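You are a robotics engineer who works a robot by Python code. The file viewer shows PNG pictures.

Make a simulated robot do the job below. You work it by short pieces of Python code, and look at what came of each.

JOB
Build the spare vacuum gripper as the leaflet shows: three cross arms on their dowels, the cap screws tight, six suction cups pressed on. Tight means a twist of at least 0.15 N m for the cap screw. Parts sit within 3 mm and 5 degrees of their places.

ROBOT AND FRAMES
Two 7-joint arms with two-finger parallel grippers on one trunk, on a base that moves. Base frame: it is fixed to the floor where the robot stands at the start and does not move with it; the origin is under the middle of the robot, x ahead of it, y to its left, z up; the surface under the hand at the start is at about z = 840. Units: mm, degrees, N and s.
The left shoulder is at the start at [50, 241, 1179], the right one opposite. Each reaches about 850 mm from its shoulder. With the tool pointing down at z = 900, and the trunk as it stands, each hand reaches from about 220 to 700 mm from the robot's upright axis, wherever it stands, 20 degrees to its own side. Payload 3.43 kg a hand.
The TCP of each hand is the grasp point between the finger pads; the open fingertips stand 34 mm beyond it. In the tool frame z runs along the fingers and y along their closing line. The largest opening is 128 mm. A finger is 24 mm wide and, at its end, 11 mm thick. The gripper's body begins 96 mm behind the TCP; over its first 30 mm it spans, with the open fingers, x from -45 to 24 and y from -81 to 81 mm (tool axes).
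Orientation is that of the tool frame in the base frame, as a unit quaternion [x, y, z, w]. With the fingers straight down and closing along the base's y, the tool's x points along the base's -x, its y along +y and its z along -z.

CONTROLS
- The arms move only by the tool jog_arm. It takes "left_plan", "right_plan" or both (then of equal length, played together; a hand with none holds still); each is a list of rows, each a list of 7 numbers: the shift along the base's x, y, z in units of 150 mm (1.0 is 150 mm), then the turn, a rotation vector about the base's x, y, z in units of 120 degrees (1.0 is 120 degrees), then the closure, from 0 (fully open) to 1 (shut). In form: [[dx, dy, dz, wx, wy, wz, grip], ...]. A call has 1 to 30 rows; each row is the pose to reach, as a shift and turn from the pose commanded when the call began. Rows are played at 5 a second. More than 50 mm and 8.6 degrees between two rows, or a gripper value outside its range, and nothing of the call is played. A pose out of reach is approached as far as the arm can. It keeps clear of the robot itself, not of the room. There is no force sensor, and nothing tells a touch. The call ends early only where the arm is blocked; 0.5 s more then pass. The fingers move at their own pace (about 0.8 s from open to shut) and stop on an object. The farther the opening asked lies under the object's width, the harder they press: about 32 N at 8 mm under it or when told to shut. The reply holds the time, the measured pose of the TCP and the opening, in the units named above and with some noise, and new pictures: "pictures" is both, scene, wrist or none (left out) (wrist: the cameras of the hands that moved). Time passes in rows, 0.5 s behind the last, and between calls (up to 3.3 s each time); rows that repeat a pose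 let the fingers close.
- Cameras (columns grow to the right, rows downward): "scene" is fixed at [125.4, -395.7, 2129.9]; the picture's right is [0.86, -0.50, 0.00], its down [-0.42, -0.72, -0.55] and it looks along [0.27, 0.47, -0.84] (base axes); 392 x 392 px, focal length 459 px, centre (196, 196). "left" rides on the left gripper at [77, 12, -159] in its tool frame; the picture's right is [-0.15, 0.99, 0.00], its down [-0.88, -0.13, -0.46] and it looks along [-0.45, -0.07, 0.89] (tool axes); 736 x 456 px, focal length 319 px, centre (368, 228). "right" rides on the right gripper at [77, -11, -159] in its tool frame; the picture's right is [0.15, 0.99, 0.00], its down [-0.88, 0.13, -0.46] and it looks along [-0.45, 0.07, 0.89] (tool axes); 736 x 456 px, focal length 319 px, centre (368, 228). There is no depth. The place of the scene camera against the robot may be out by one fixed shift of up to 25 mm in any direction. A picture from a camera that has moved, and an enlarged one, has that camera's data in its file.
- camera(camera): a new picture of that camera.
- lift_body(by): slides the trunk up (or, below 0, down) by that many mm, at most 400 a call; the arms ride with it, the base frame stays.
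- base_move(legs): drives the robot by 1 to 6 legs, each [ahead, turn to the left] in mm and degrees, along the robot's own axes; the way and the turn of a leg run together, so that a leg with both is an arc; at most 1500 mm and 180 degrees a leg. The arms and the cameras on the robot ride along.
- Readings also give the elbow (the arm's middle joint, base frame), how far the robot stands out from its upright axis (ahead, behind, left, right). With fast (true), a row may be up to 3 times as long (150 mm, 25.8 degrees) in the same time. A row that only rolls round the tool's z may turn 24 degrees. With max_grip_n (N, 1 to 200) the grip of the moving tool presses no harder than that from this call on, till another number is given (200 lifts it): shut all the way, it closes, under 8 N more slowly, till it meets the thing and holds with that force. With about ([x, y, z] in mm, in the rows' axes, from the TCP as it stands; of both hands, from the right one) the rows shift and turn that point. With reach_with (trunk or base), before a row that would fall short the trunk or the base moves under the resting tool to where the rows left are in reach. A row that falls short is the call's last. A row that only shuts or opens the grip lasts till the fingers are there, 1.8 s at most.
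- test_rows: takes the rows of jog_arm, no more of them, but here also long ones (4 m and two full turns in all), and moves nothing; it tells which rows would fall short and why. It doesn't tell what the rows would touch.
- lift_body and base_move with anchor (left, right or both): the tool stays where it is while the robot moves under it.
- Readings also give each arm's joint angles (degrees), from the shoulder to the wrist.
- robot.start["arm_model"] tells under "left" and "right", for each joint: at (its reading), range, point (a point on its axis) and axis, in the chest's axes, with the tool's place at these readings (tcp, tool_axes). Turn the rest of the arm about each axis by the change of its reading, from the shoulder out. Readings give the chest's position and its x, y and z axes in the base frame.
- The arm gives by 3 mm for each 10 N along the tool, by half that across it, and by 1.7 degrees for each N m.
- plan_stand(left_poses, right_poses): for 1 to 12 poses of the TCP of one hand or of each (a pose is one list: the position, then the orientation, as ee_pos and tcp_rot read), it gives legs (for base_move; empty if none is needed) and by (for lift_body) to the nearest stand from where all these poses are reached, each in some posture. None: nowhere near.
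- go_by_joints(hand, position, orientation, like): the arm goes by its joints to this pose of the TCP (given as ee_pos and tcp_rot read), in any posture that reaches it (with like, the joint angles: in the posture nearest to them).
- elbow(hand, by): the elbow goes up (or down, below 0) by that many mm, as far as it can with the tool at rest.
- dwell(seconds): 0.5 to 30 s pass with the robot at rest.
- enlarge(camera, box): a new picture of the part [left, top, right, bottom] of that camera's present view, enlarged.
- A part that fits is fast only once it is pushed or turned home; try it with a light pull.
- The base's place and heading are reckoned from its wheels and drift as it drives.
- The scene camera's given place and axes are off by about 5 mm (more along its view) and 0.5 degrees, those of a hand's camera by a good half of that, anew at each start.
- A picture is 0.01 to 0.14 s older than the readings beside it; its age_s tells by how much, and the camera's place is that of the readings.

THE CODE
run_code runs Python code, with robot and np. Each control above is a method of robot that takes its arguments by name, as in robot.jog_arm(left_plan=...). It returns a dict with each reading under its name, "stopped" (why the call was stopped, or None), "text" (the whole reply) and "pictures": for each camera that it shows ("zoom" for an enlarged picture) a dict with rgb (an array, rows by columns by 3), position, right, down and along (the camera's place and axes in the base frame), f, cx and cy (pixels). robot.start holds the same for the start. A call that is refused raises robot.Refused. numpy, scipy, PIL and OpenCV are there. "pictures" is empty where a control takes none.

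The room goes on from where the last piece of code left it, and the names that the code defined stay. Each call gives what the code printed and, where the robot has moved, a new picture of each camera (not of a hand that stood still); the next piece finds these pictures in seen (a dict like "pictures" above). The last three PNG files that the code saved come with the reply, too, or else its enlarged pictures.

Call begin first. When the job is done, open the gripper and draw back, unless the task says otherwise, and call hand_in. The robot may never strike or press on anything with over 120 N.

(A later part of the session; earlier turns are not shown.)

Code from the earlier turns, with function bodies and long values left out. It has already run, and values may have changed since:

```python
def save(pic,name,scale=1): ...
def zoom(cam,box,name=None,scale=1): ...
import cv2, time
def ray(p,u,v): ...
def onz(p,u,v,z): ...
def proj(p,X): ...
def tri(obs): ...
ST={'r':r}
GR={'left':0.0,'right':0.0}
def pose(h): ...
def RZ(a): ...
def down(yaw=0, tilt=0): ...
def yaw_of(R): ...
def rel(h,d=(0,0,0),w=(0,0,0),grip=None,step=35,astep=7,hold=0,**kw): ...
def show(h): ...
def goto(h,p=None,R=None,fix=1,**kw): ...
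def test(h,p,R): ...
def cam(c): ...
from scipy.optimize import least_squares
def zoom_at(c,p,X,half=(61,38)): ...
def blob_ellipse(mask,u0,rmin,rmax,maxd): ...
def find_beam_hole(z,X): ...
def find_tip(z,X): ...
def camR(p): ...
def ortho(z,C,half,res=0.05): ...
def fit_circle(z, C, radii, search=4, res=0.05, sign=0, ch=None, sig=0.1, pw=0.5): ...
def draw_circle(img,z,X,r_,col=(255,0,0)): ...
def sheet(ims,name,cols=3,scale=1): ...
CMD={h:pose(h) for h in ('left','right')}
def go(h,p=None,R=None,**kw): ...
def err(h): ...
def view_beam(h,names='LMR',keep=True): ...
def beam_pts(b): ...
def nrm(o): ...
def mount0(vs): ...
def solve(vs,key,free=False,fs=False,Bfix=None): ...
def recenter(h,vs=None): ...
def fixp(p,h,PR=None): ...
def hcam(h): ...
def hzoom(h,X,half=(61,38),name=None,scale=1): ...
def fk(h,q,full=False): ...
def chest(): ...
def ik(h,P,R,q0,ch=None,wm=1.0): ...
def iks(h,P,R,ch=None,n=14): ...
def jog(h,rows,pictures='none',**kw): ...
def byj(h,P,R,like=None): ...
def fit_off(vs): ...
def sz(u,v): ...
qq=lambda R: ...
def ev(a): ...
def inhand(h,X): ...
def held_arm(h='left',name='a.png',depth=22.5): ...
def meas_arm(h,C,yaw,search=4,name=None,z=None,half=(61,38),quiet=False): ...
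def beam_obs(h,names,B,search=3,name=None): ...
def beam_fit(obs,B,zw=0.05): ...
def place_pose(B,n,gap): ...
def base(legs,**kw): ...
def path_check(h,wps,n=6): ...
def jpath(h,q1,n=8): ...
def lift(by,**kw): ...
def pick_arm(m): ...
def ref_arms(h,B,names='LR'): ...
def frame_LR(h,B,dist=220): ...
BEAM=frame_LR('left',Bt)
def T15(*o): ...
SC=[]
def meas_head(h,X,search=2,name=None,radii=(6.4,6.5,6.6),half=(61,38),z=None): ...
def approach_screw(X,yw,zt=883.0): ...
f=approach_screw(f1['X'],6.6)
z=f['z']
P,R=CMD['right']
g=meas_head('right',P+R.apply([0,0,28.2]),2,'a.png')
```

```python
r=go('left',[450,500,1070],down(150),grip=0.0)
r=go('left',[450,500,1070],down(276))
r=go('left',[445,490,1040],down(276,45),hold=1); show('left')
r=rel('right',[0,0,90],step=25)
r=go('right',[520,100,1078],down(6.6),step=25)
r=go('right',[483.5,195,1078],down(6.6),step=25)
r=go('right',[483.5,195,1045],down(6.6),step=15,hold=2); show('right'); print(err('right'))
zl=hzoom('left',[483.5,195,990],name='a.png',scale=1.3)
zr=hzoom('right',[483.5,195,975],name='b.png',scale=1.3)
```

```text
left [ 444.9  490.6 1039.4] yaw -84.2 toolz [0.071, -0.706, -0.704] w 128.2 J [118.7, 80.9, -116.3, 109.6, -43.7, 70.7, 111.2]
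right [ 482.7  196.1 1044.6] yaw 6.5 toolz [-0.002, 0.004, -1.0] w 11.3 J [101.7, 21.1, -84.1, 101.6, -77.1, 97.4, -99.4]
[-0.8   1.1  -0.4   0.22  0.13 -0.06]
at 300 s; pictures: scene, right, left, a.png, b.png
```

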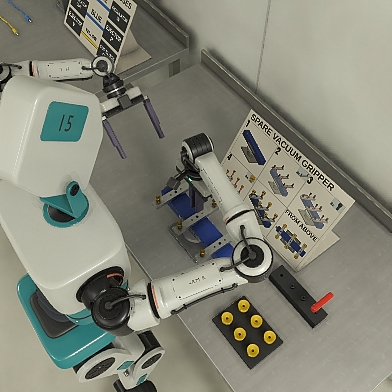

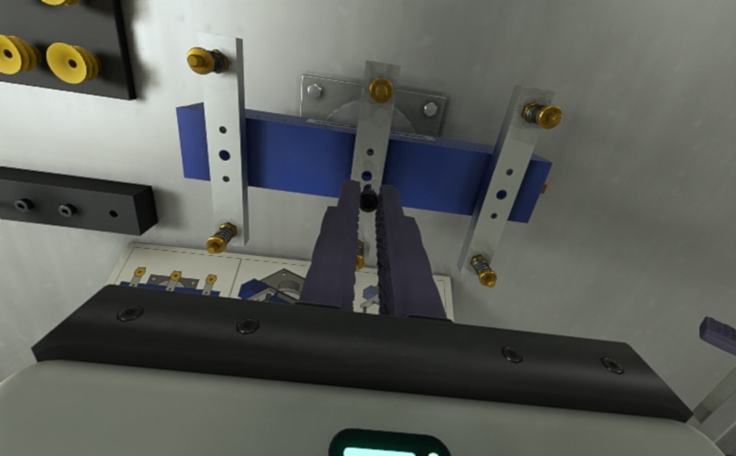

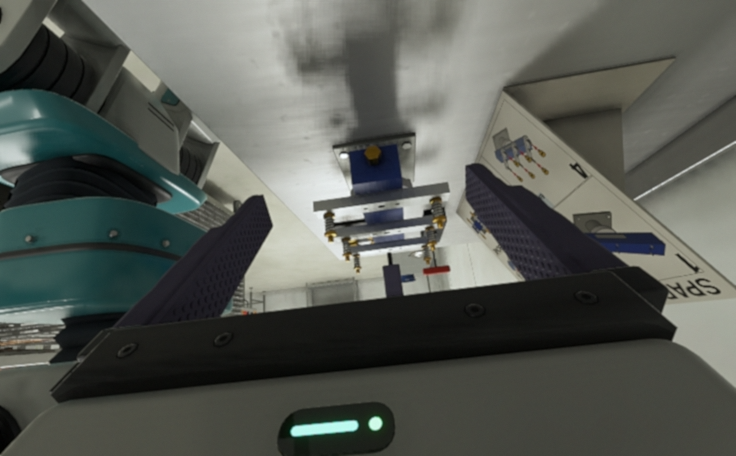

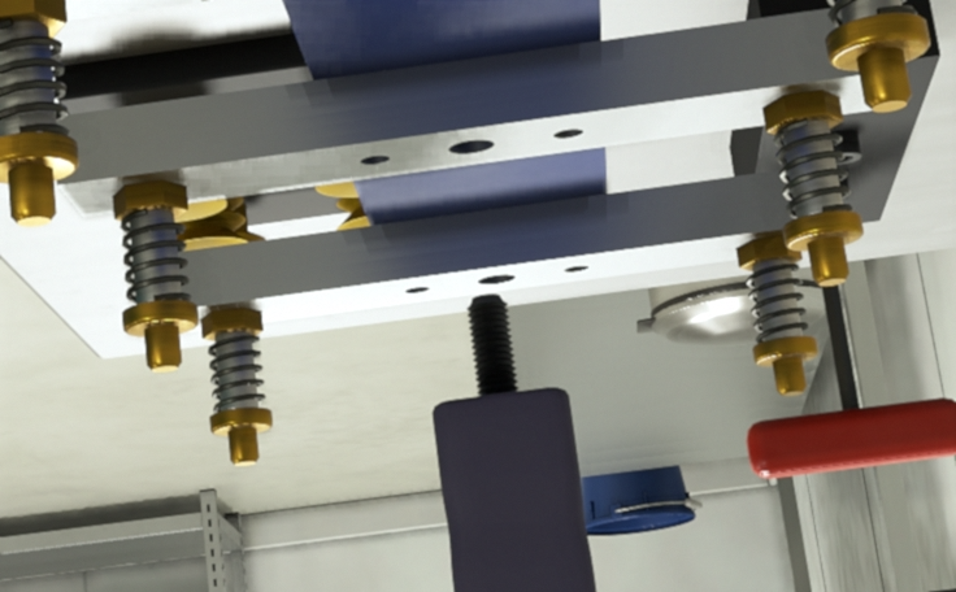

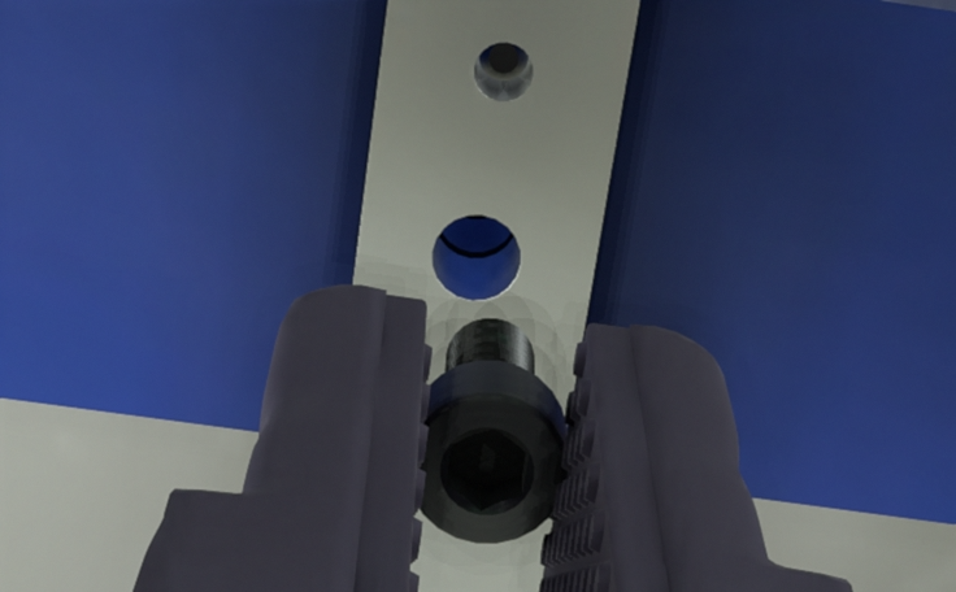

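```python
def side(C,half=(30,25),res=0.08,yaw=6.5,name=None,h='left',z=None,gain=1.0,grid=True):
    C=np.array(C,float); z=z or hzoom(h,C); ex=ev(yaw)
    a=np.arange(-half[0],half[0]+1e-6,res); b=np.arange(half[1],-half[1]-1e-6,-res)
    X=C+a[None,:,None]*ex+b[:,None,None]*np.array([0,0,1.])
    uv=proj(z,X.reshape(-1,3)).reshape(len(b),len(a),2).astype(np.float32)-0.5
    im=cv2.remap(z['rgb'],uv[...,0],uv[...,1],cv2.INTER_CUBIC); raw=im.copy()
    im=np.clip(im.astype(float)*gain,0,255).astype(np.uint8)
    if grid:
        for zz in range(int(np.ceil(b[-1]+C[2])),int(b[0]+C[2])+1):
            y=int(round((C[2]+b[0]-zz)/res)); cv2.line(im,(0,y),(14 if zz%5==0 else 6,y),(255,0,0),1)
            if zz%5==0: cv2.putText(im,str(zz),(16,y+4),0,0.4,(255,0,0),1)
        for xx in range(-int(half[0]),int(half[0])+1):
            x=int(round((xx+half[0])/res)); cv2.line(im,(x,0),(x,14 if xx%5==0 else 6),(255,0,0),1)
            if xx%5==0: cv2.putText(im,str(xx),(x-8,26),0,0.4,(255,0,0),1)
    if name: save(im,name)
    return {'im':im,'raw':raw,'a':a,'b':b+C[2],'z':z}
sv=side([483.5,195,990],(35,35),name='a.png',z=zl)
BR=frame_LR('right',BEAM)
fh=fit_circle(zr,beam_pts(BR)['M']+[0,0,14],[4.5],2); print(fh['X'],fh['score'])
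```

```text
LR [483.86 194.62 944.92   6.83] 14.549271
[484.25 194.48 958.92] 15.203946
at 300 s; pictures: a.png
```

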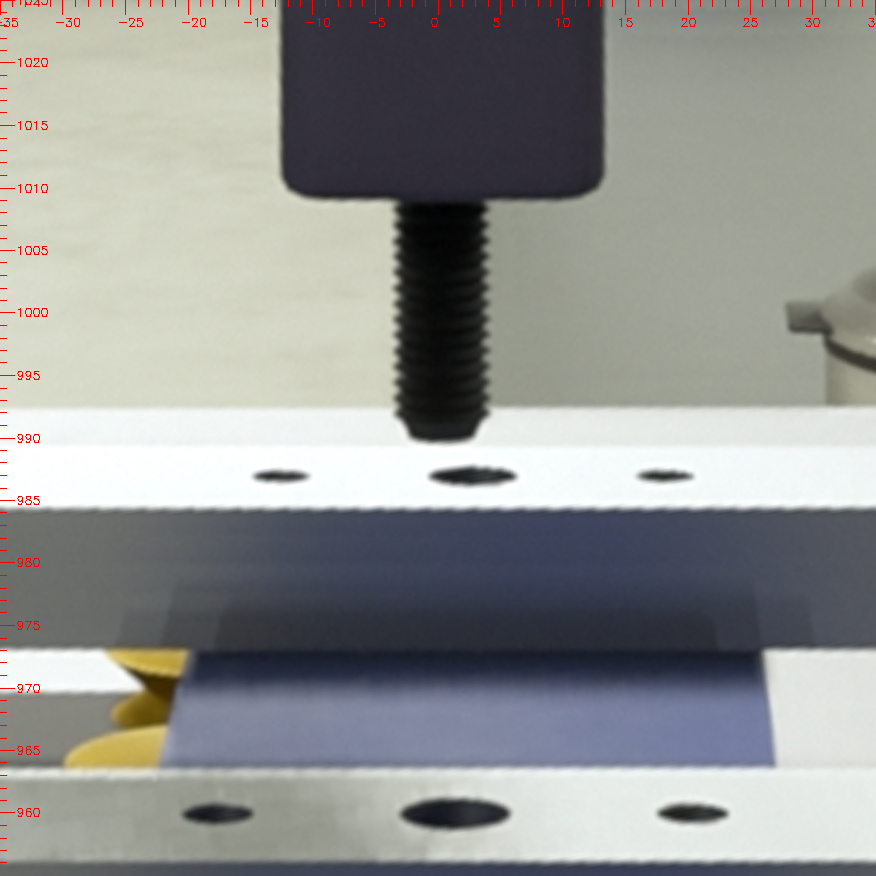

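```python
IS=np.array([0.22,0.36,55.4])
def tip_pose(X,yw): R=down(yw); return np.array(X,float)-R.apply(IS),R
HM=fh['X'].copy()
P,R=tip_pose(HM+[0,0,4],6.6); r=go('right',P,R,step=8,hold=2)
BR=frame_LR('right',BR)
sv=side(HM+[0,0,10],(25,25),name='a.png')
zr=hzoom('right',HM,name='b.png',scale=1.3)
fh=fit_circle(zr,BR[:3]+[0,0,14],[4.5],1.5); print(fh['X'],fh['score'])
fd=fit_circle(zr,BR[:3]+[0,0,14]-19*ev(6.6),[2.8],1.5); print(fd['X']+19*ev(6.8),fd['score'])
```

```text
LR [483.53 194.89 944.36   6.8 ] 14.536586
[483.97 194.76 958.36] 7.751297
[483.88 194.63 958.36] 10.010297
at 301 s; pictures: scene, right, a.png, b.png
```

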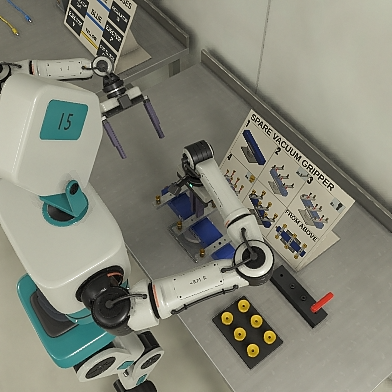

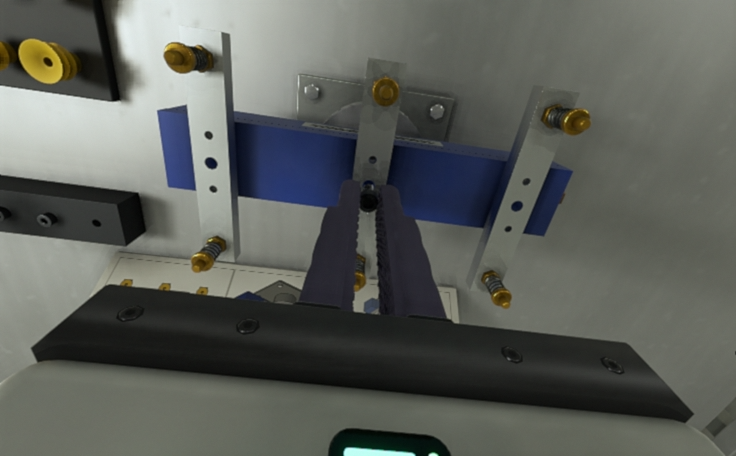

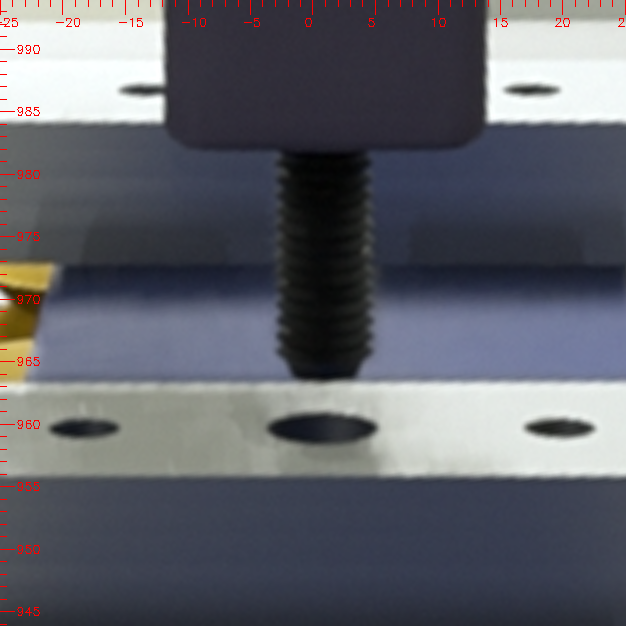

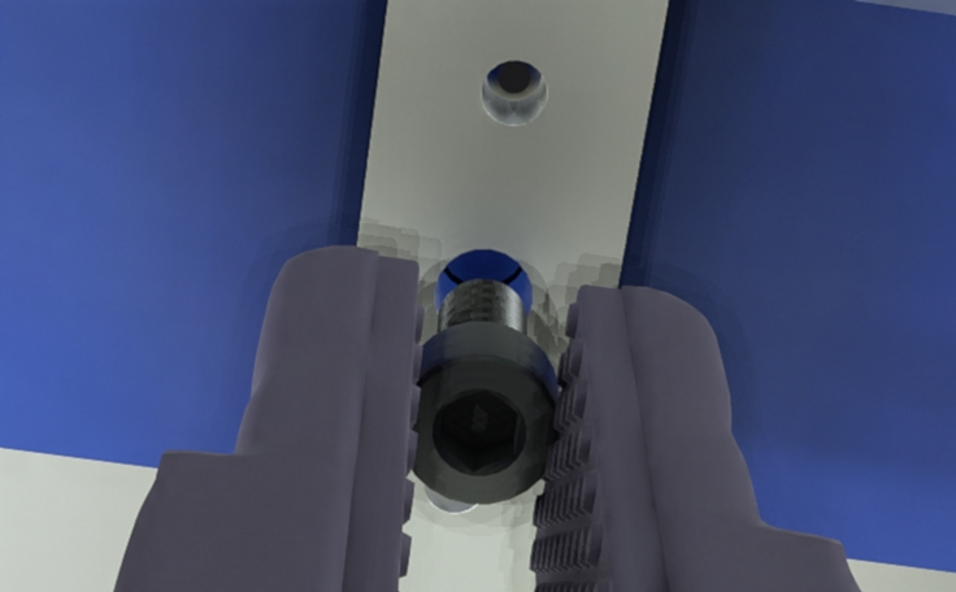

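```python
HM=np.array([483.75,194.8,958.4])
def head_in_hand(name=None):
    P,R=CMD['right']; g=meas_head('right',P+R.apply([0,0,28.2]),2,name); return inhand('right',g['X'])
for dep in (0,4,9,13,15,16.5,18):
    P,R=tip_pose(HM-[0,0,dep],6.6); r=go('right',P,R,step=1.5,hold=2)
    Bx=frame_LR('right',BR); print(dep,'held up by %.2f'%(BR[2]-Bx[2]),head_in_hand())
    if BR[2]-Bx[2]>1.0: break
sv=side(HM+[0,0,10],(25,25),name='a.png')
```

```text
LR [483.08 195.23 944.53   6.81] 12.882871
0 held up by -0.17 [ 0.35  0.34 28.2 ]
LR [482.91 195.18 944.31   6.81] 12.875786
4 held up by 0.05 [ 0.37  0.34 28.2 ]
LR [483.91 195.71 944.48   6.81] 13.395721
9 held up by -0.11 [ 0.35  0.33 28.2 ]
LR [483.85 195.76 944.16   6.82] 12.609966
13 held up by 0.20 [ 0.37  0.34 28.2 ]
LR [483.67 194.73 944.09   6.85] 13.256026
15 held up by 0.27 [ 0.44  0.16 28.2 ]
LR [483.68 194.64 942.6    6.86] 13.425498
16.5 held up by 1.76 [ 0.43  0.18 28.2 ]
at 308 s; pictures: scene, right, a.png
```

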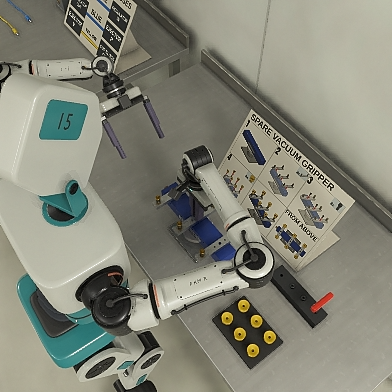

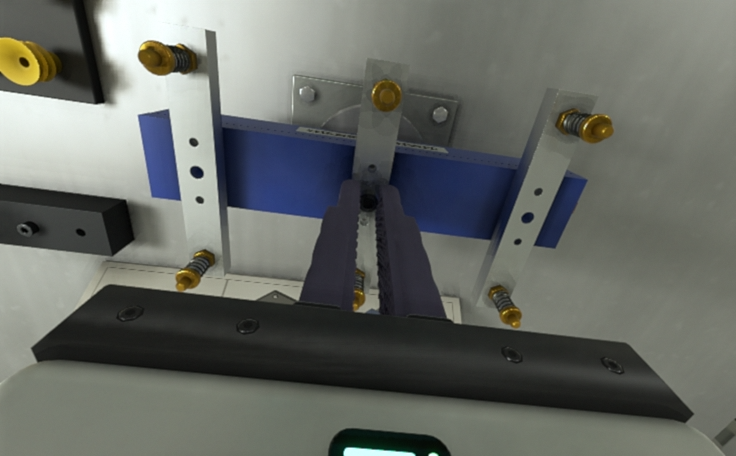

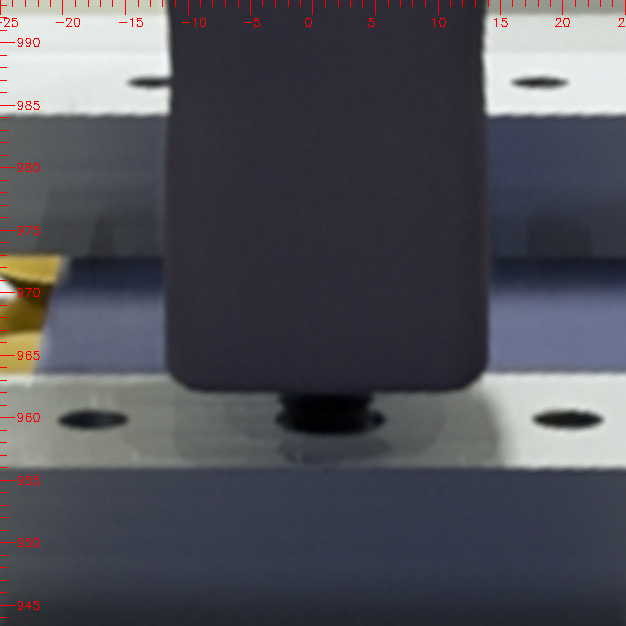

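```python
def twist(h,deg,dz=0,axis_tool=(0,0,0),astep=8,hold=2,grip=None):
    # deg>0: clockwise seen from above
    n=int(np.ceil(abs(deg)/astep)); done=0; g=GR[h] if grip is None else grip
    while done<n:
        k=min(30-hold,n-done)
        rows=[[0,0,dz*(i+1)/n/150,0,0,-deg*(i+1)/n/120,g] for i in range(k)]; done+=k
        if done==n: rows+=[rows[-1]]*hold
        a=CMD[h][1].apply(axis_tool)
        r=jog(h,rows,about=[float(x) for x in a])
        if r['stopped']: break
    return r
def hand_h(B):
    Bx=frame_LR('right',B); return CMD['right'][0][2]-Bx[2]-14
h0=hand_h(np.r_[BR[:2],942.6,BR[3:]]); print('TCP above arm top',h0)
r=twist('right',180,axis_tool=(0.4,0.2,28)); show('right'); print(err('right'))
h1=hand_h(np.r_[BR[:2],943,BR[3:]]); print('TCP above arm top',h1,head_in_hand('b.png'))
sv=side(HM+[0,0,10],(25,25),name='a.png')
```

```text
LR [483.69 194.65 942.59   6.86] 14.459456
TCP above arm top 40.71478428394005
right [482.6 195.9 999.1] yaw -173.6 toolz [0.0, -0.002, -1.0] w 11.3 J [106.3, 21.3, -97.6, 104.0, -75.7, 85.0, 79.8]
[-0.57  1.13  1.8  -0.11 -0.01 -0.18]
LR [483.46 194.99 943.39   6.78] 13.204768
TCP above arm top 39.90820052766219 [ 0.37  0.17 28.2 ]
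at 313 s; pictures: scene, right, b.png, a.png
```

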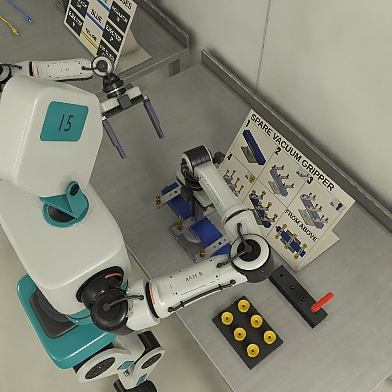

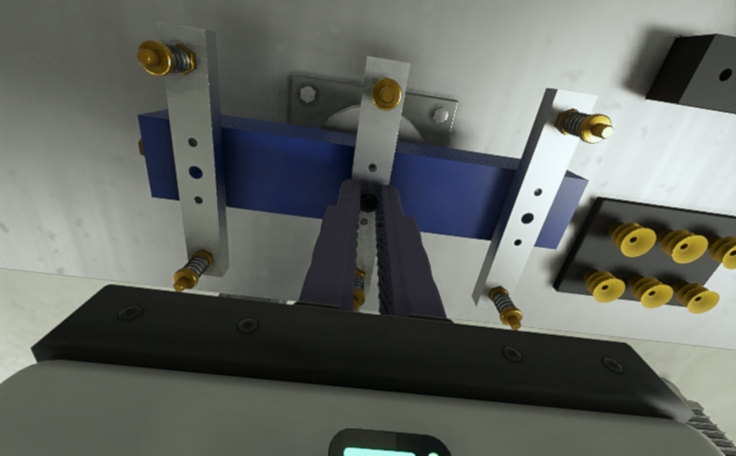

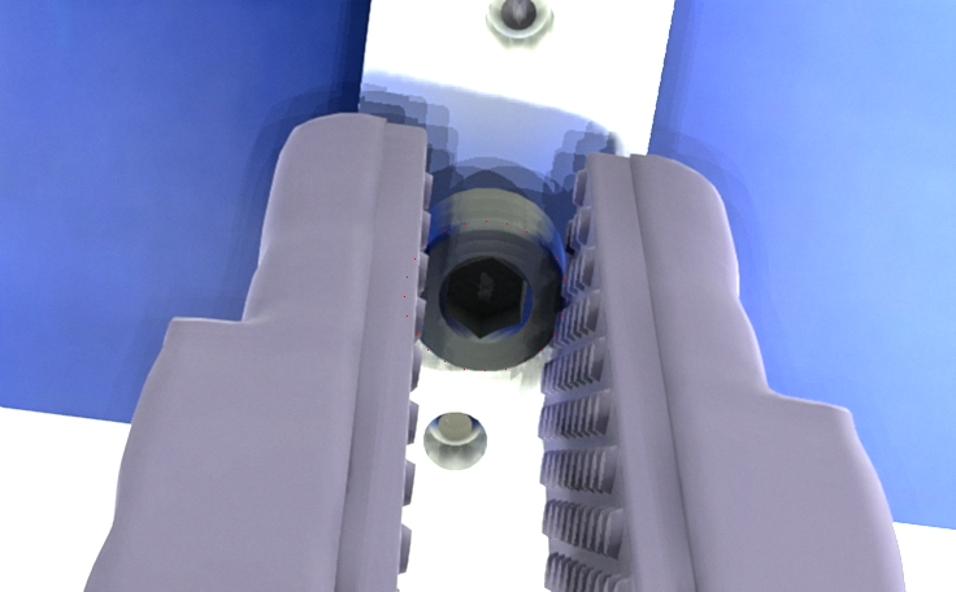

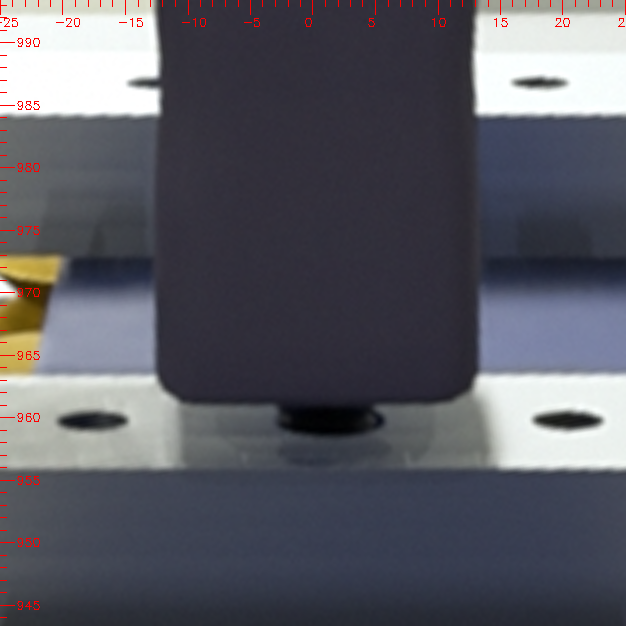

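```python
r=twist('right',80,dz=0.3,axis_tool=(0.37,0.17,28)); show('right'); print(err('right'))
sv=side(HM+[0,0,8],(20,14),res=0.05,name='a.png',gain=1.3)
r=rel('right',grip=0.83,hold=3)
sv=side(HM+[0,0,8],(20,14),res=0.05,name='b.png',gain=1.3); print(head_in_hand('c.png'))
```

```text
right [482.9 196.3 998.8] yaw 106.8 toolz [-0.001, -0.002, -1.0] w 11.3 J [111.5, 20.3, -103.9, 103.9, -71.6, 79.6, 157.9]
[-0.71  1.25  1.2  -0.09  0.07  0.23]
[-0.43  0.29 28.2 ]
at 317 s; pictures: scene, right, a.png, b.png, c.png
```

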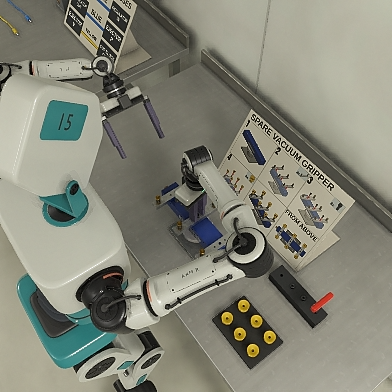

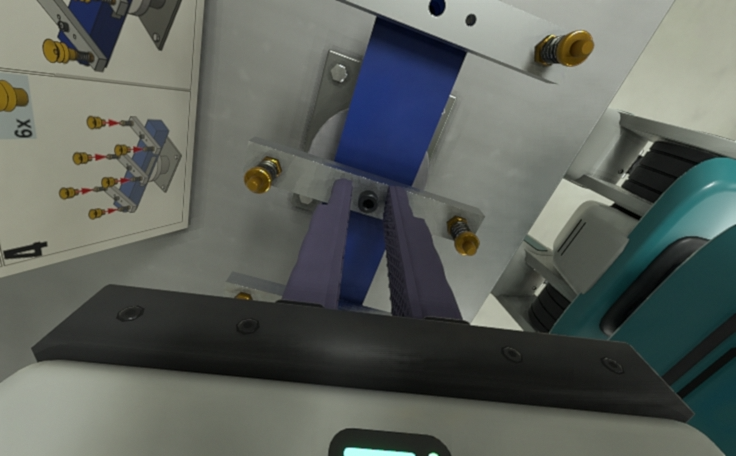

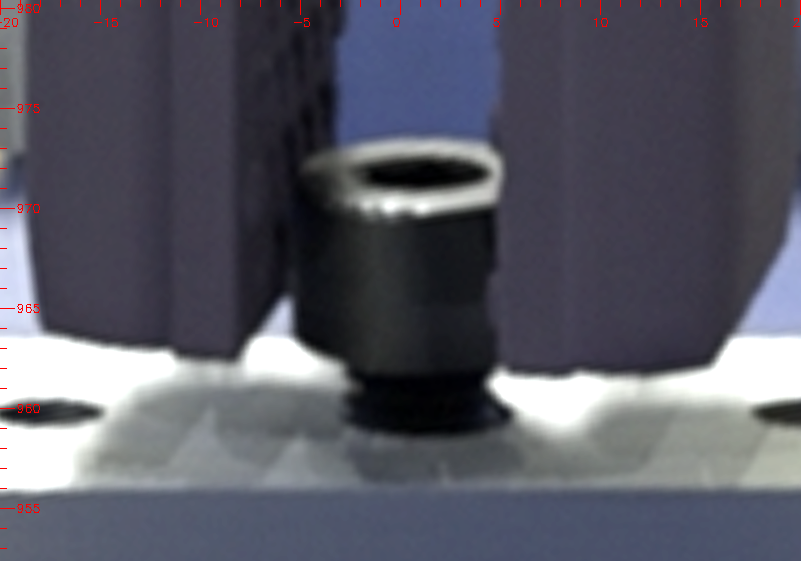

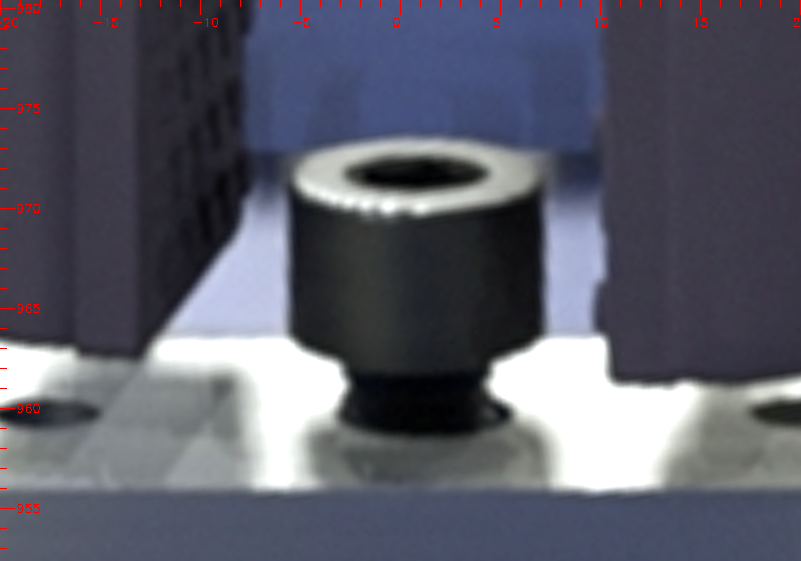

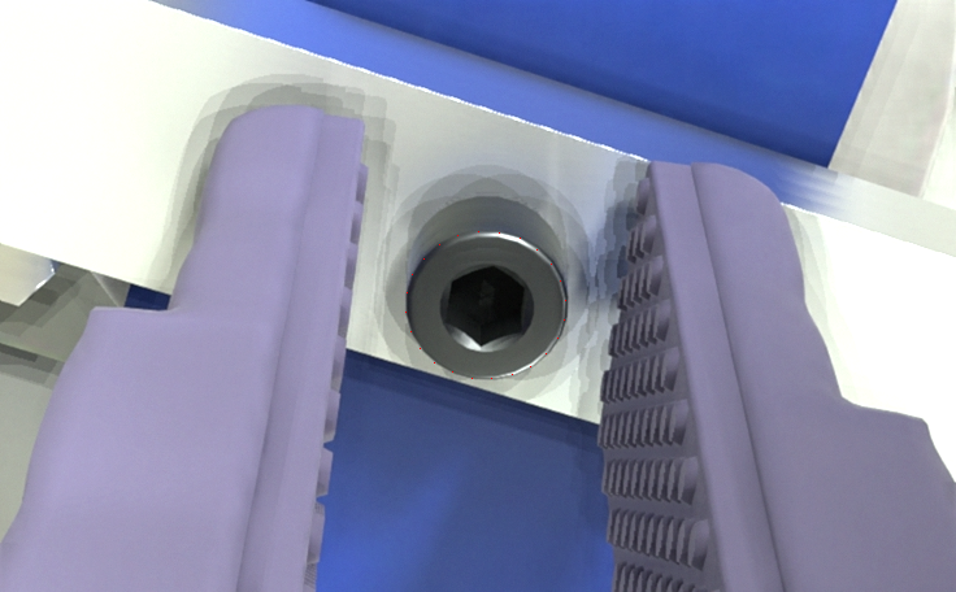

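```python
def roll_free(h,deg):
    # pure roll, deg>0 anticlockwise from above
    n=int(np.ceil(abs(deg)/20)); rows=[[0,0,0,0,0,deg*(i+1)/n/120,GR[h]] for i in range(n)]
    return jog(h,rows+[rows[-1]]*2)
def head_height(H,name=None):
    sv=side(H+[0,0,8],(26,14),res=0.05,name=name,gain=1.2); g=sv['raw'].astype(float).mean(2); a,b=sv['a'],sv['b']
    g=cv2.GaussianBlur(g,(0,0),2)
    def dark(ac,zr,w,hh):
        k=np.zeros((int(2*hh/0.05*2)|1,int(2*w/0.05*1.3)|1),np.float32); cy,cx=k.shape[0]//2,k.shape[1]//2
        yy,xx=np.mgrid[:k.shape[0],:k.shape[1]]; q=((xx-cx)*0.05/w)**2+((yy-cy)*0.05/hh)**2
        inn=q<0.8; out=(q>1.3)&(((xx-cx)*0.05/(w*1.3))**2+((yy-cy)*0.05/(hh*2))**2<1)
        k[inn]=-1/inn.sum(); k[out]=1/out.sum(); s=cv2.filter2D(g.astype(np.float32),-1,k)
        m=(np.abs(a-ac)<2.5)[None,:]&((b>zr[0])&(b<zr[1]))[:,None]; s=np.where(m,s,-1e9); i,j=np.unravel_index(s.argmax(),s.shape); return a[j],b[i],s[i,j]
    e=abs(sv['z']['position'][2]-H[2])/np.linalg.norm((sv['z']['position']-H)[:2])
    hs=[dark(x,(H[2]-2,H[2]+4),2.8,2.8*e) for x in (-18.3,19.7)]; z0=np.mean([x[1] for x in hs]); x0=np.mean([x[0] for x in hs])
    s=dark(x0,(z0+6.5,z0+15),3.6,3.6*e*0.9)
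    return s[1]-z0,s[0]-x0,round(s[2]),[round(x[2]) for x in hs]
print(head_height(HM))
ARMZ=958.5
def stroke(H,hh,deg=320,y0=66.6,pitch=1.25):
    # hh: head top above arm top
    zt=ARMZ+hh-0.6
    yw=yaw_of(CMD['right'][1]); back=(y0-yw)%360
    if back>1 and back<359: roll_free('right',back if ST['r']['right_joint angles'][6]-back>-170 else back-360)
    P=CMD['right'][0].copy(); P[2]=zt+28.2; r=go('right',P,hold=1)
    f=meas_head('right',[H[0],H[1],zt],2.5); d=f['X']-(CMD['right'][0]+CMD['right'][1].apply([0.1,0.3,28.2])); print('centre',d,round(float(f['score']),1))
    if f['score']>6 and 0.3<np.linalg.norm(d)<2.5: rel('right',[d[0],d[1],0],hold=1)
    r=rel('right',grip=1.0,hold=3); w=r['right_gripper_width']; ih=head_in_hand()
    r=twist('right',deg,dz=-pitch*deg/360,axis_tool=(ih[0],ih[1],28)); print('w',w,r['right_gripper_width'],ih,err('right'),r['right_joint angles'][6])
    r=rel('right',grip=0.83,hold=3)
    return r
r=stroke(HM,12.0); print(head_height(HM,'a.png'))
```

```text
(np.float64(12.000000000000114), np.float64(-0.5500000000000096), 121, [97, 106])
centre [-0.25  0.18  0.  ] 8.7
w 12.0 11.8 [-0.11  0.36 28.2 ] [-0.55 -0.08 -0.19 -0.25  0.05 -0.02] 158.1
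(np.float64(10.925000000000182), np.float64(-0.5500000000000096), 103, [69, 50])
at 333 s; pictures: scene, a.png
```

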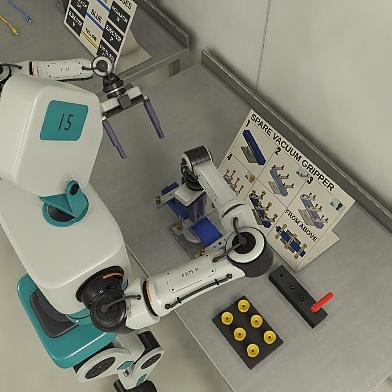

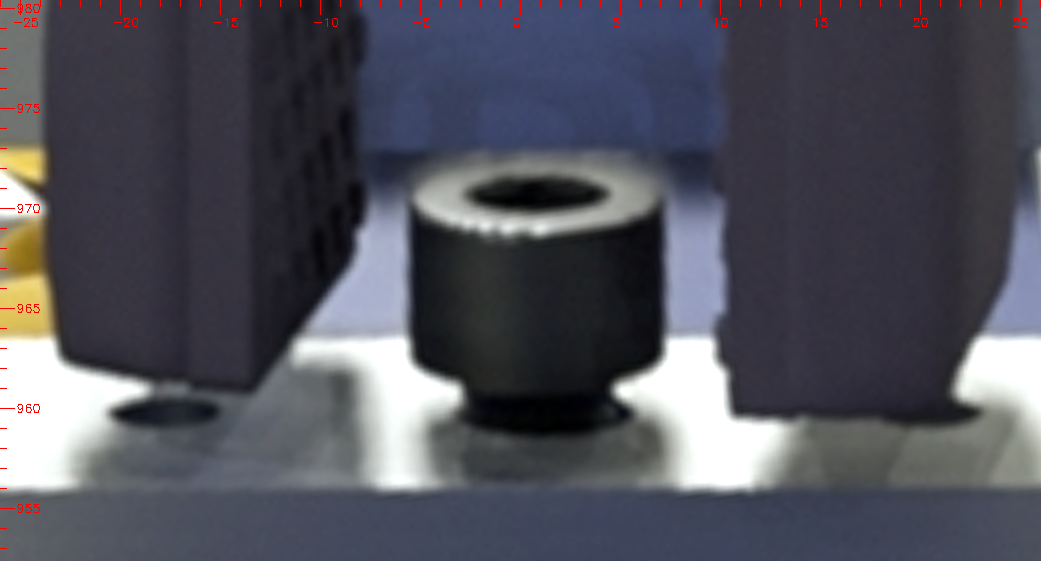

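```python
r=stroke(HM,10.9); 
r=stroke(HM,9.8)
r=rel('right',[0,0,50],step=12,hold=1); print(head_height(HM,'a.png'))
roll_free('right',260); show('right')
BR=frame_LR('right',BR)
f=meas_head('right',[HM[0],HM[1],BR[2]+14+8.1],2,'b.png'); print(f['X'],f['score'])
```

```text
centre [-0.09 -0.79  0.  ] 8.4
w 12.3 12.3 [-0.3   0.36 28.2 ] [-0.08  0.47 -0.69  0.07  0.09 -0.18] 158.4
centre [0.13 0.4  0.  ] 8.1
w 11.5 11.5 [-0.42  0.34 28.2 ] [-0.61 -0.84  0.01 -0.16 -0.02 -0.18] 158.6
(np.float64(8.625000000000114), np.float64(-0.5750000000000082), 123, [162, 164])
right [ 483.7  196.1 1044.1] yaw 6.8 toolz [0.0, -0.004, -1.0] w 21.5 J [97.1, 20.2, -79.1, 101.3, -80.6, 101.9, -98.9]
LR [482.98 196.03 944.75   6.43] 12.352967
[482.99 195.5  966.85] 9.106225
at 370 s; pictures: scene, right, a.png, b.png
```

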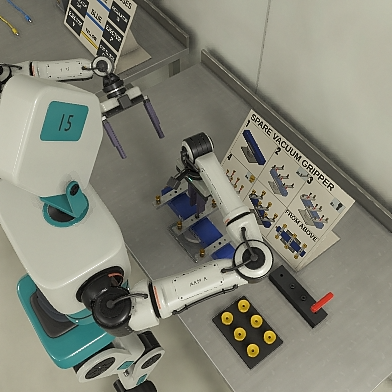

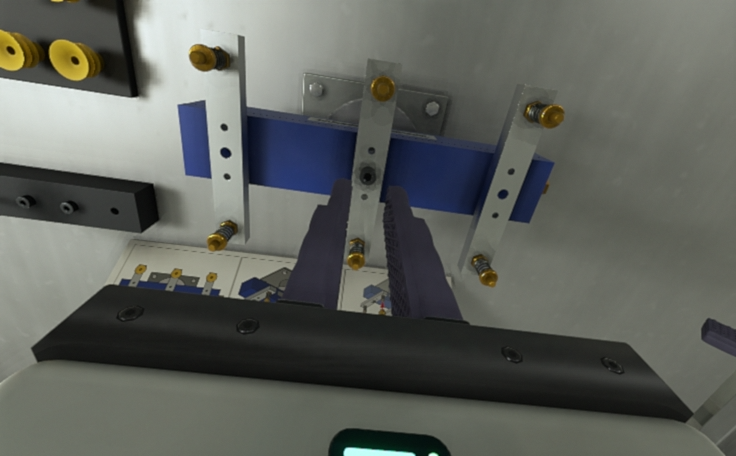

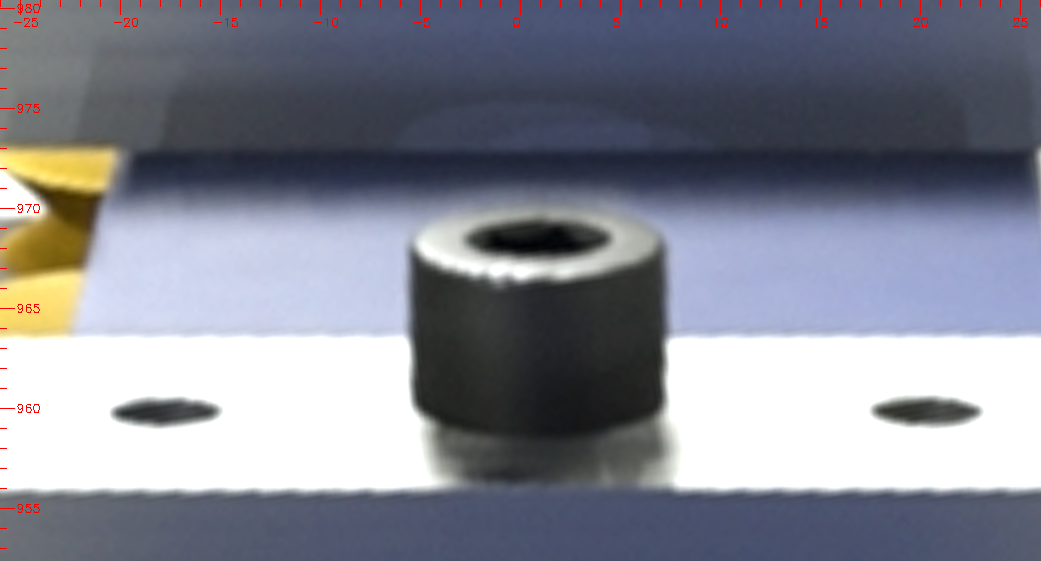

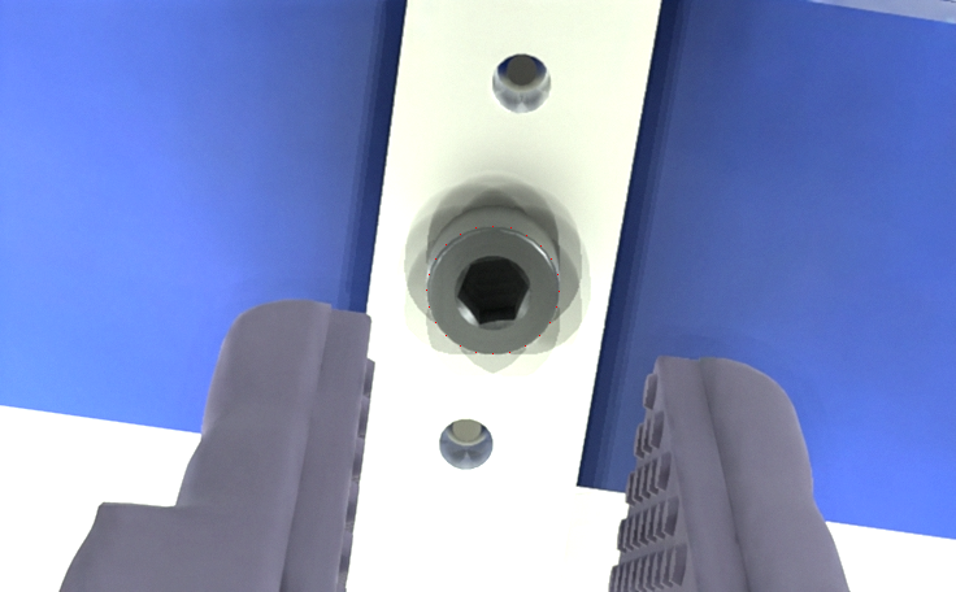

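```python
def fetch_screw(X,yw=6.6):
    r=go('right',[CMD['right'][0][0],CMD['right'][0][1],1078],step=25,grip=0.81)
    r=go('right',[X[0]-10,X[1],1060],down(yw),step=25)
    r=go('right',[X[0],X[1],950],down(yw),step=18,hold=2)
    f=meas_head('right',[X[0],X[1],882.8],3); print(f['X'],f['score']); X=f['X']
    r=go('right',[X[0],X[1],925],down(yw),step=10,hold=2)
    f=meas_head('right',X,2.5); X=f['X']; print(X,f['score'])
    r=go('right',[X[0],X[1],911],down(yw),step=5,hold=2)
    ih=head_in_hand('a.png'); print(ih)
    d=CMD['right'][1].apply(ih-[0.1,0.3,28.2])
    if np.linalg.norm(d)>0.45: rel('right',[d[0],d[1],0],hold=2); ih=head_in_hand('a.png'); print(ih)
    assert np.linalg.norm(ih[:2])<1.5
    r=rel('right',grip=0.875,hold=1); r=rel('right',grip=1.0,hold=3); print('w',r['right_gripper_width'])
    r=rel('right',[0,0,27],step=3); r=rel('right',[0,0,50],step=15,hold=2)
    ih=head_in_hand('b.png'); print(ih); return ih
ih=fetch_screw([629.4,-104.6])
```

```text
[ 629.23 -103.51  882.8 ] 12.898399
[ 629.96 -104.    882.8 ] 11.413442
[ 0.74 -0.85 28.2 ]
[ 0.13 -0.12 28.2 ]
w 11.3
[ 0.1   0.44 28.2 ]
at 385 s; pictures: scene, right, a.png, b.png
```

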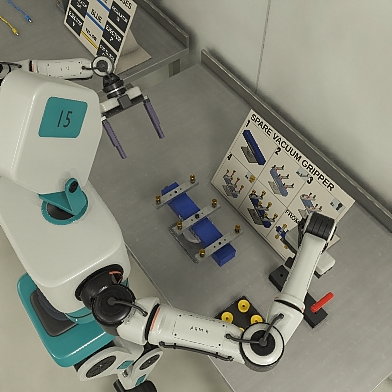

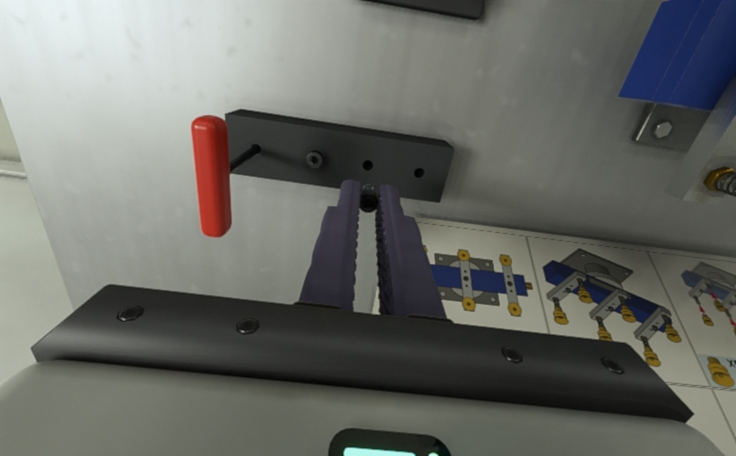

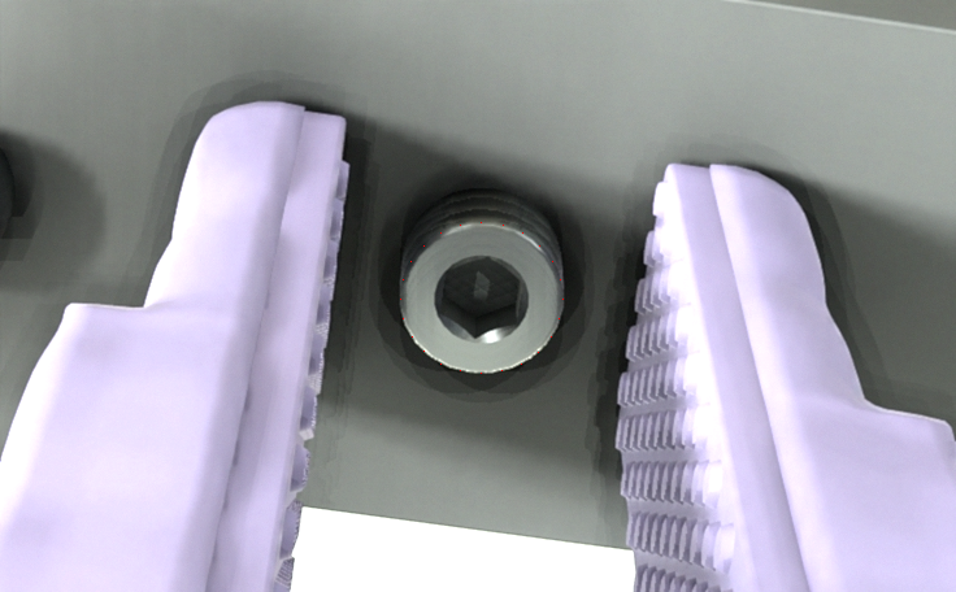

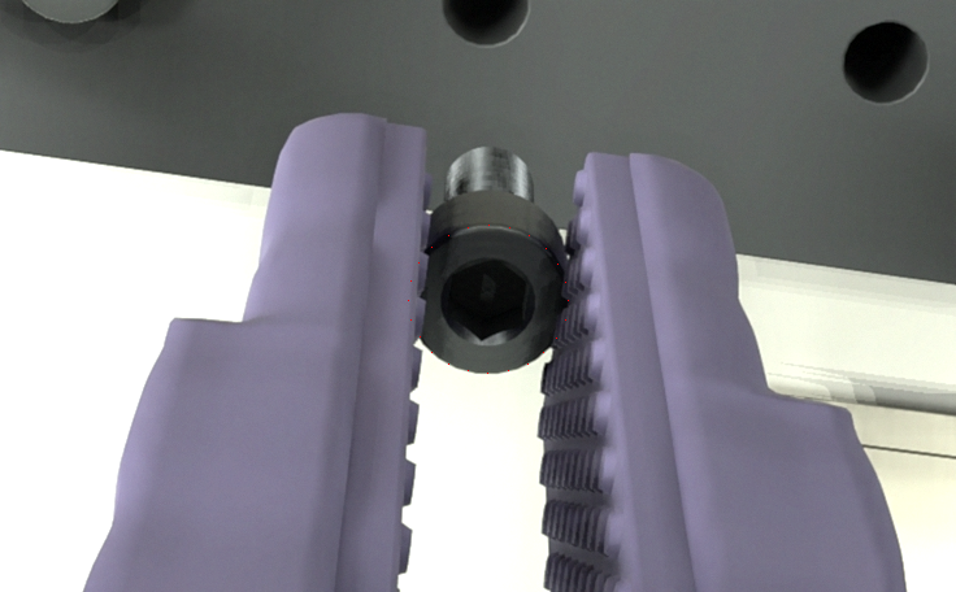

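```python
FREE=set('LR')
def arm_obs(h,B,names='LMR',search=2.5):
    pts=beam_pts(B); obs={}; base_=fixp({'f':318.7,'cx':368.,'cy':228.},h)
    for n in names:
        C=pts[n]+[0,0,14]; u=proj(base_,C)
        if not(15<u[0]<720 and 10<u[1]<300): continue
        z=hzoom(h,C)
        for s_,k,r_ in (('-',-1,2.8),('+',1,2.8),('',0,4.5)):
            if k==0 and n not in FREE: continue
            X=C+k*19*ev(B[3]); uv=proj(z,X)
            if not(25<uv[0]<710 and 25<uv[1]<430): continue
            f=fit_circle(z,X,[r_],search,res=0.06)
            if f['score']>9.5: obs[n+s_]=f
    return obs
def arm_pts(B):
    p=beam_pts(B); return {k:np.r_[v[:2],B[2]+14] for k,v in p.items()}
def arm_fit(obs,B,quiet=False):
    def f(x):
        pts=arm_pts(np.r_[x,110,19,10]);out=[]
        for n,g in obs.items():
            z=g['z'];out+=list((proj(z,pts[n])-g['uv'])*np.linalg.norm(pts[n]-z['position'])/z['f'])
        return np.r_[out,0.01*(x[2]-B[2])]
    s=least_squares(f,B[:4],loss='soft_l1',f_scale=0.2)
    if not quiet: print('arms',s.x,list(obs),'rms %.3f'%np.sqrt(np.mean(s.fun**2)))
    return np.r_[s.x,110,19,10]
def to_station(n,ih):
    global IS
    IS=np.array([ih[0],ih[1],55.4]); H=arm_pts(BR)[n]
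    r=go('right',[CMD['right'][0][0]-20,CMD['right'][0][1],1078],step=25)
    r=go('right',[H[0],H[1],1078],down(6.6),step=25)
    r=go('right',[H[0],H[1],1035],down(6.6),step=15,hold=2)
    B=arm_fit(arm_obs('right',BR),BR); H=arm_pts(B)[n]
    P,R=tip_pose(H+[0,0,4],6.6); r=go('right',P,R,step=8,hold=2)
    o=arm_obs('right',B); B=arm_fit(o,B); H=arm_pts(B)[n]
    if n+'-' in o:
        g=o[n+'-']; H2=onz(g['z'],*g['uv'],H[2])+19*ev(B[3]); print('from near dowel hole',H2,'vs',H); H=(H+H2)/2
    side(H+[0,0,10],(25,25),name='a.png'); hzoom('right',H,name='b.png',scale=1.3)
    print('tip',CMD['right'][0]+CMD['right'][1].apply(IS),ST['r']['right_joint angles'])
    return H,B
HR,B_=to_station('R',ih)
```

```text
arms [483.38 195.54 946.04   6.51] ['L-', 'L+', 'L', 'M-', 'M+', 'R-', 'R'] rms 0.243
arms [482.94 195.75 946.06   6.59] ['L-', 'L+', 'L', 'M-', 'M+', 'R-'] rms 0.214
from near dowel hole [495.23  86.75 960.06] vs [495.56  86.47 960.06]
tip [495.84  86.25 964.04] [96.9, 41.1, -84.8, 112.7, -81.4, 97.2, -109.2]
at 391 s; pictures: scene, right, a.png, b.png
```

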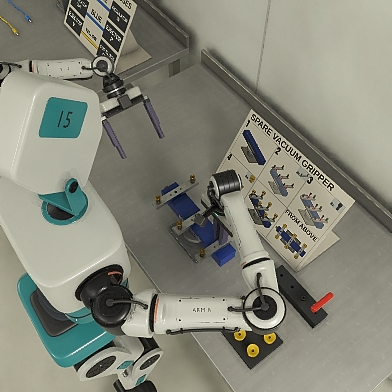

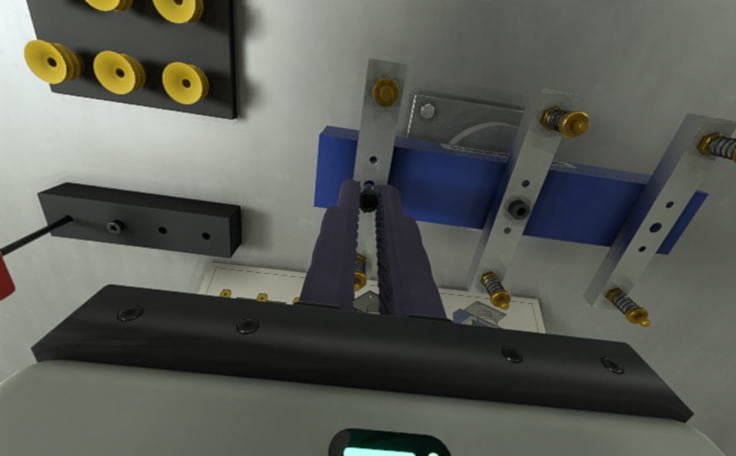

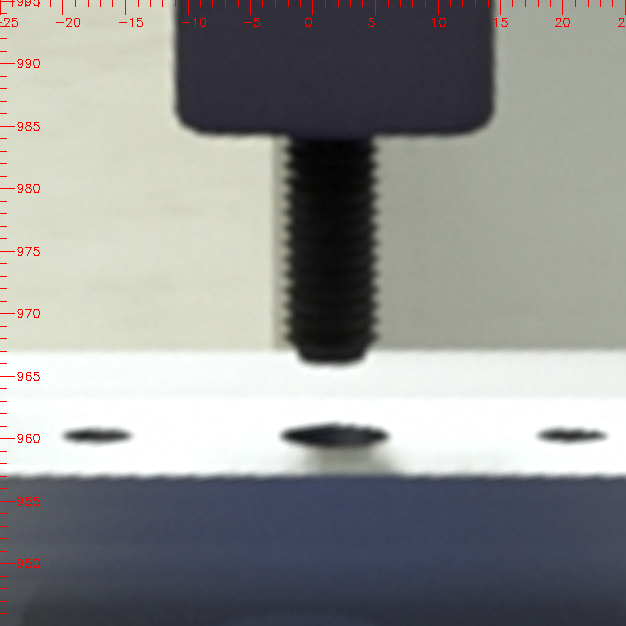

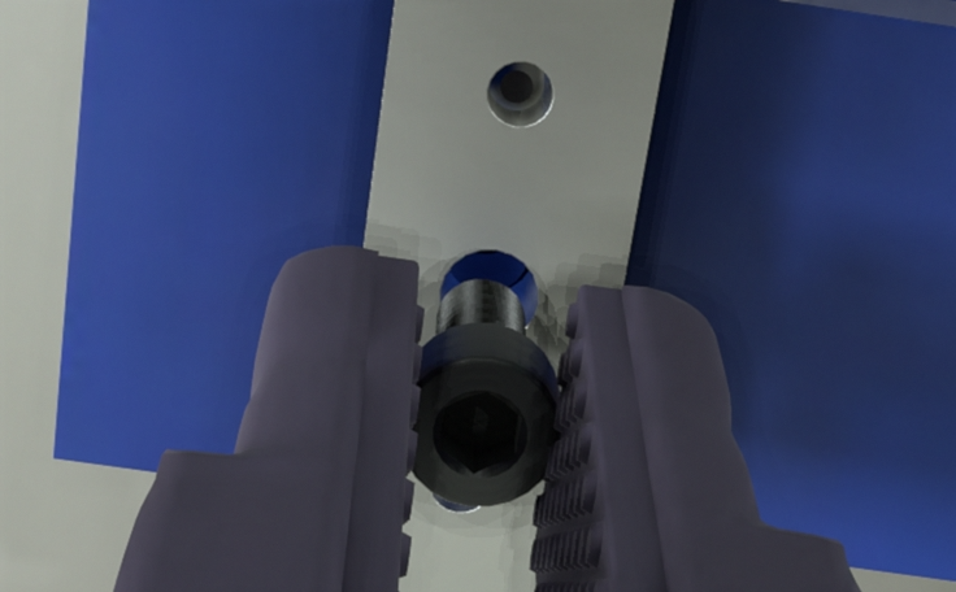

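```python
def insert_screw(H,B,ztop):
    for dep in (0,4,9,13,15,16.5,18):
        P,R=tip_pose([H[0],H[1],ztop-dep],6.6); r=go('right',P,R,step=1.5,hold=2)
        Bx=arm_fit(arm_obs('right',B),B,quiet=True); print(dep,'held up by %.2f'%(B[2]-Bx[2]),Bx[:2],head_in_hand(),err('right')[:3])
        if B[2]-Bx[2]>1.2: break
    side(H+[0,0,10],(25,25),name='a.png'); return dep,B[2]-Bx[2]
HR=np.array([495.9,86.7,958.])
dep,hu=insert_screw(HR,B_,957.8)
```

```text
0 held up by 0.09 [483.31 195.51] [ 0.11  0.47 28.2 ] [-0.05 -0.27  0.5 ]
4 held up by 0.40 [483.07 195.58] [ 0.19  0.37 28.2 ] [-0.75 -0.57  1.4 ]
9 held up by 0.39 [483.07 195.59] [ 0.18  0.38 28.2 ] [-0.45 -0.77  0.1 ]
13 held up by 0.14 [482.72 195.65] [ 0.06  0.37 28.2 ] [ 0.15 -1.37 -0.3 ]
15 held up by 0.45 [482.45 195.84] [ 0.16  0.37 28.2 ] [ 0.55 -0.07  0.4 ]
16.5 held up by 2.03 [482.5  195.84] [ 0.17  0.37 28.2 ] [ 0.45 -0.07  1.9 ]
at 397 s; pictures: scene, right, a.png
```

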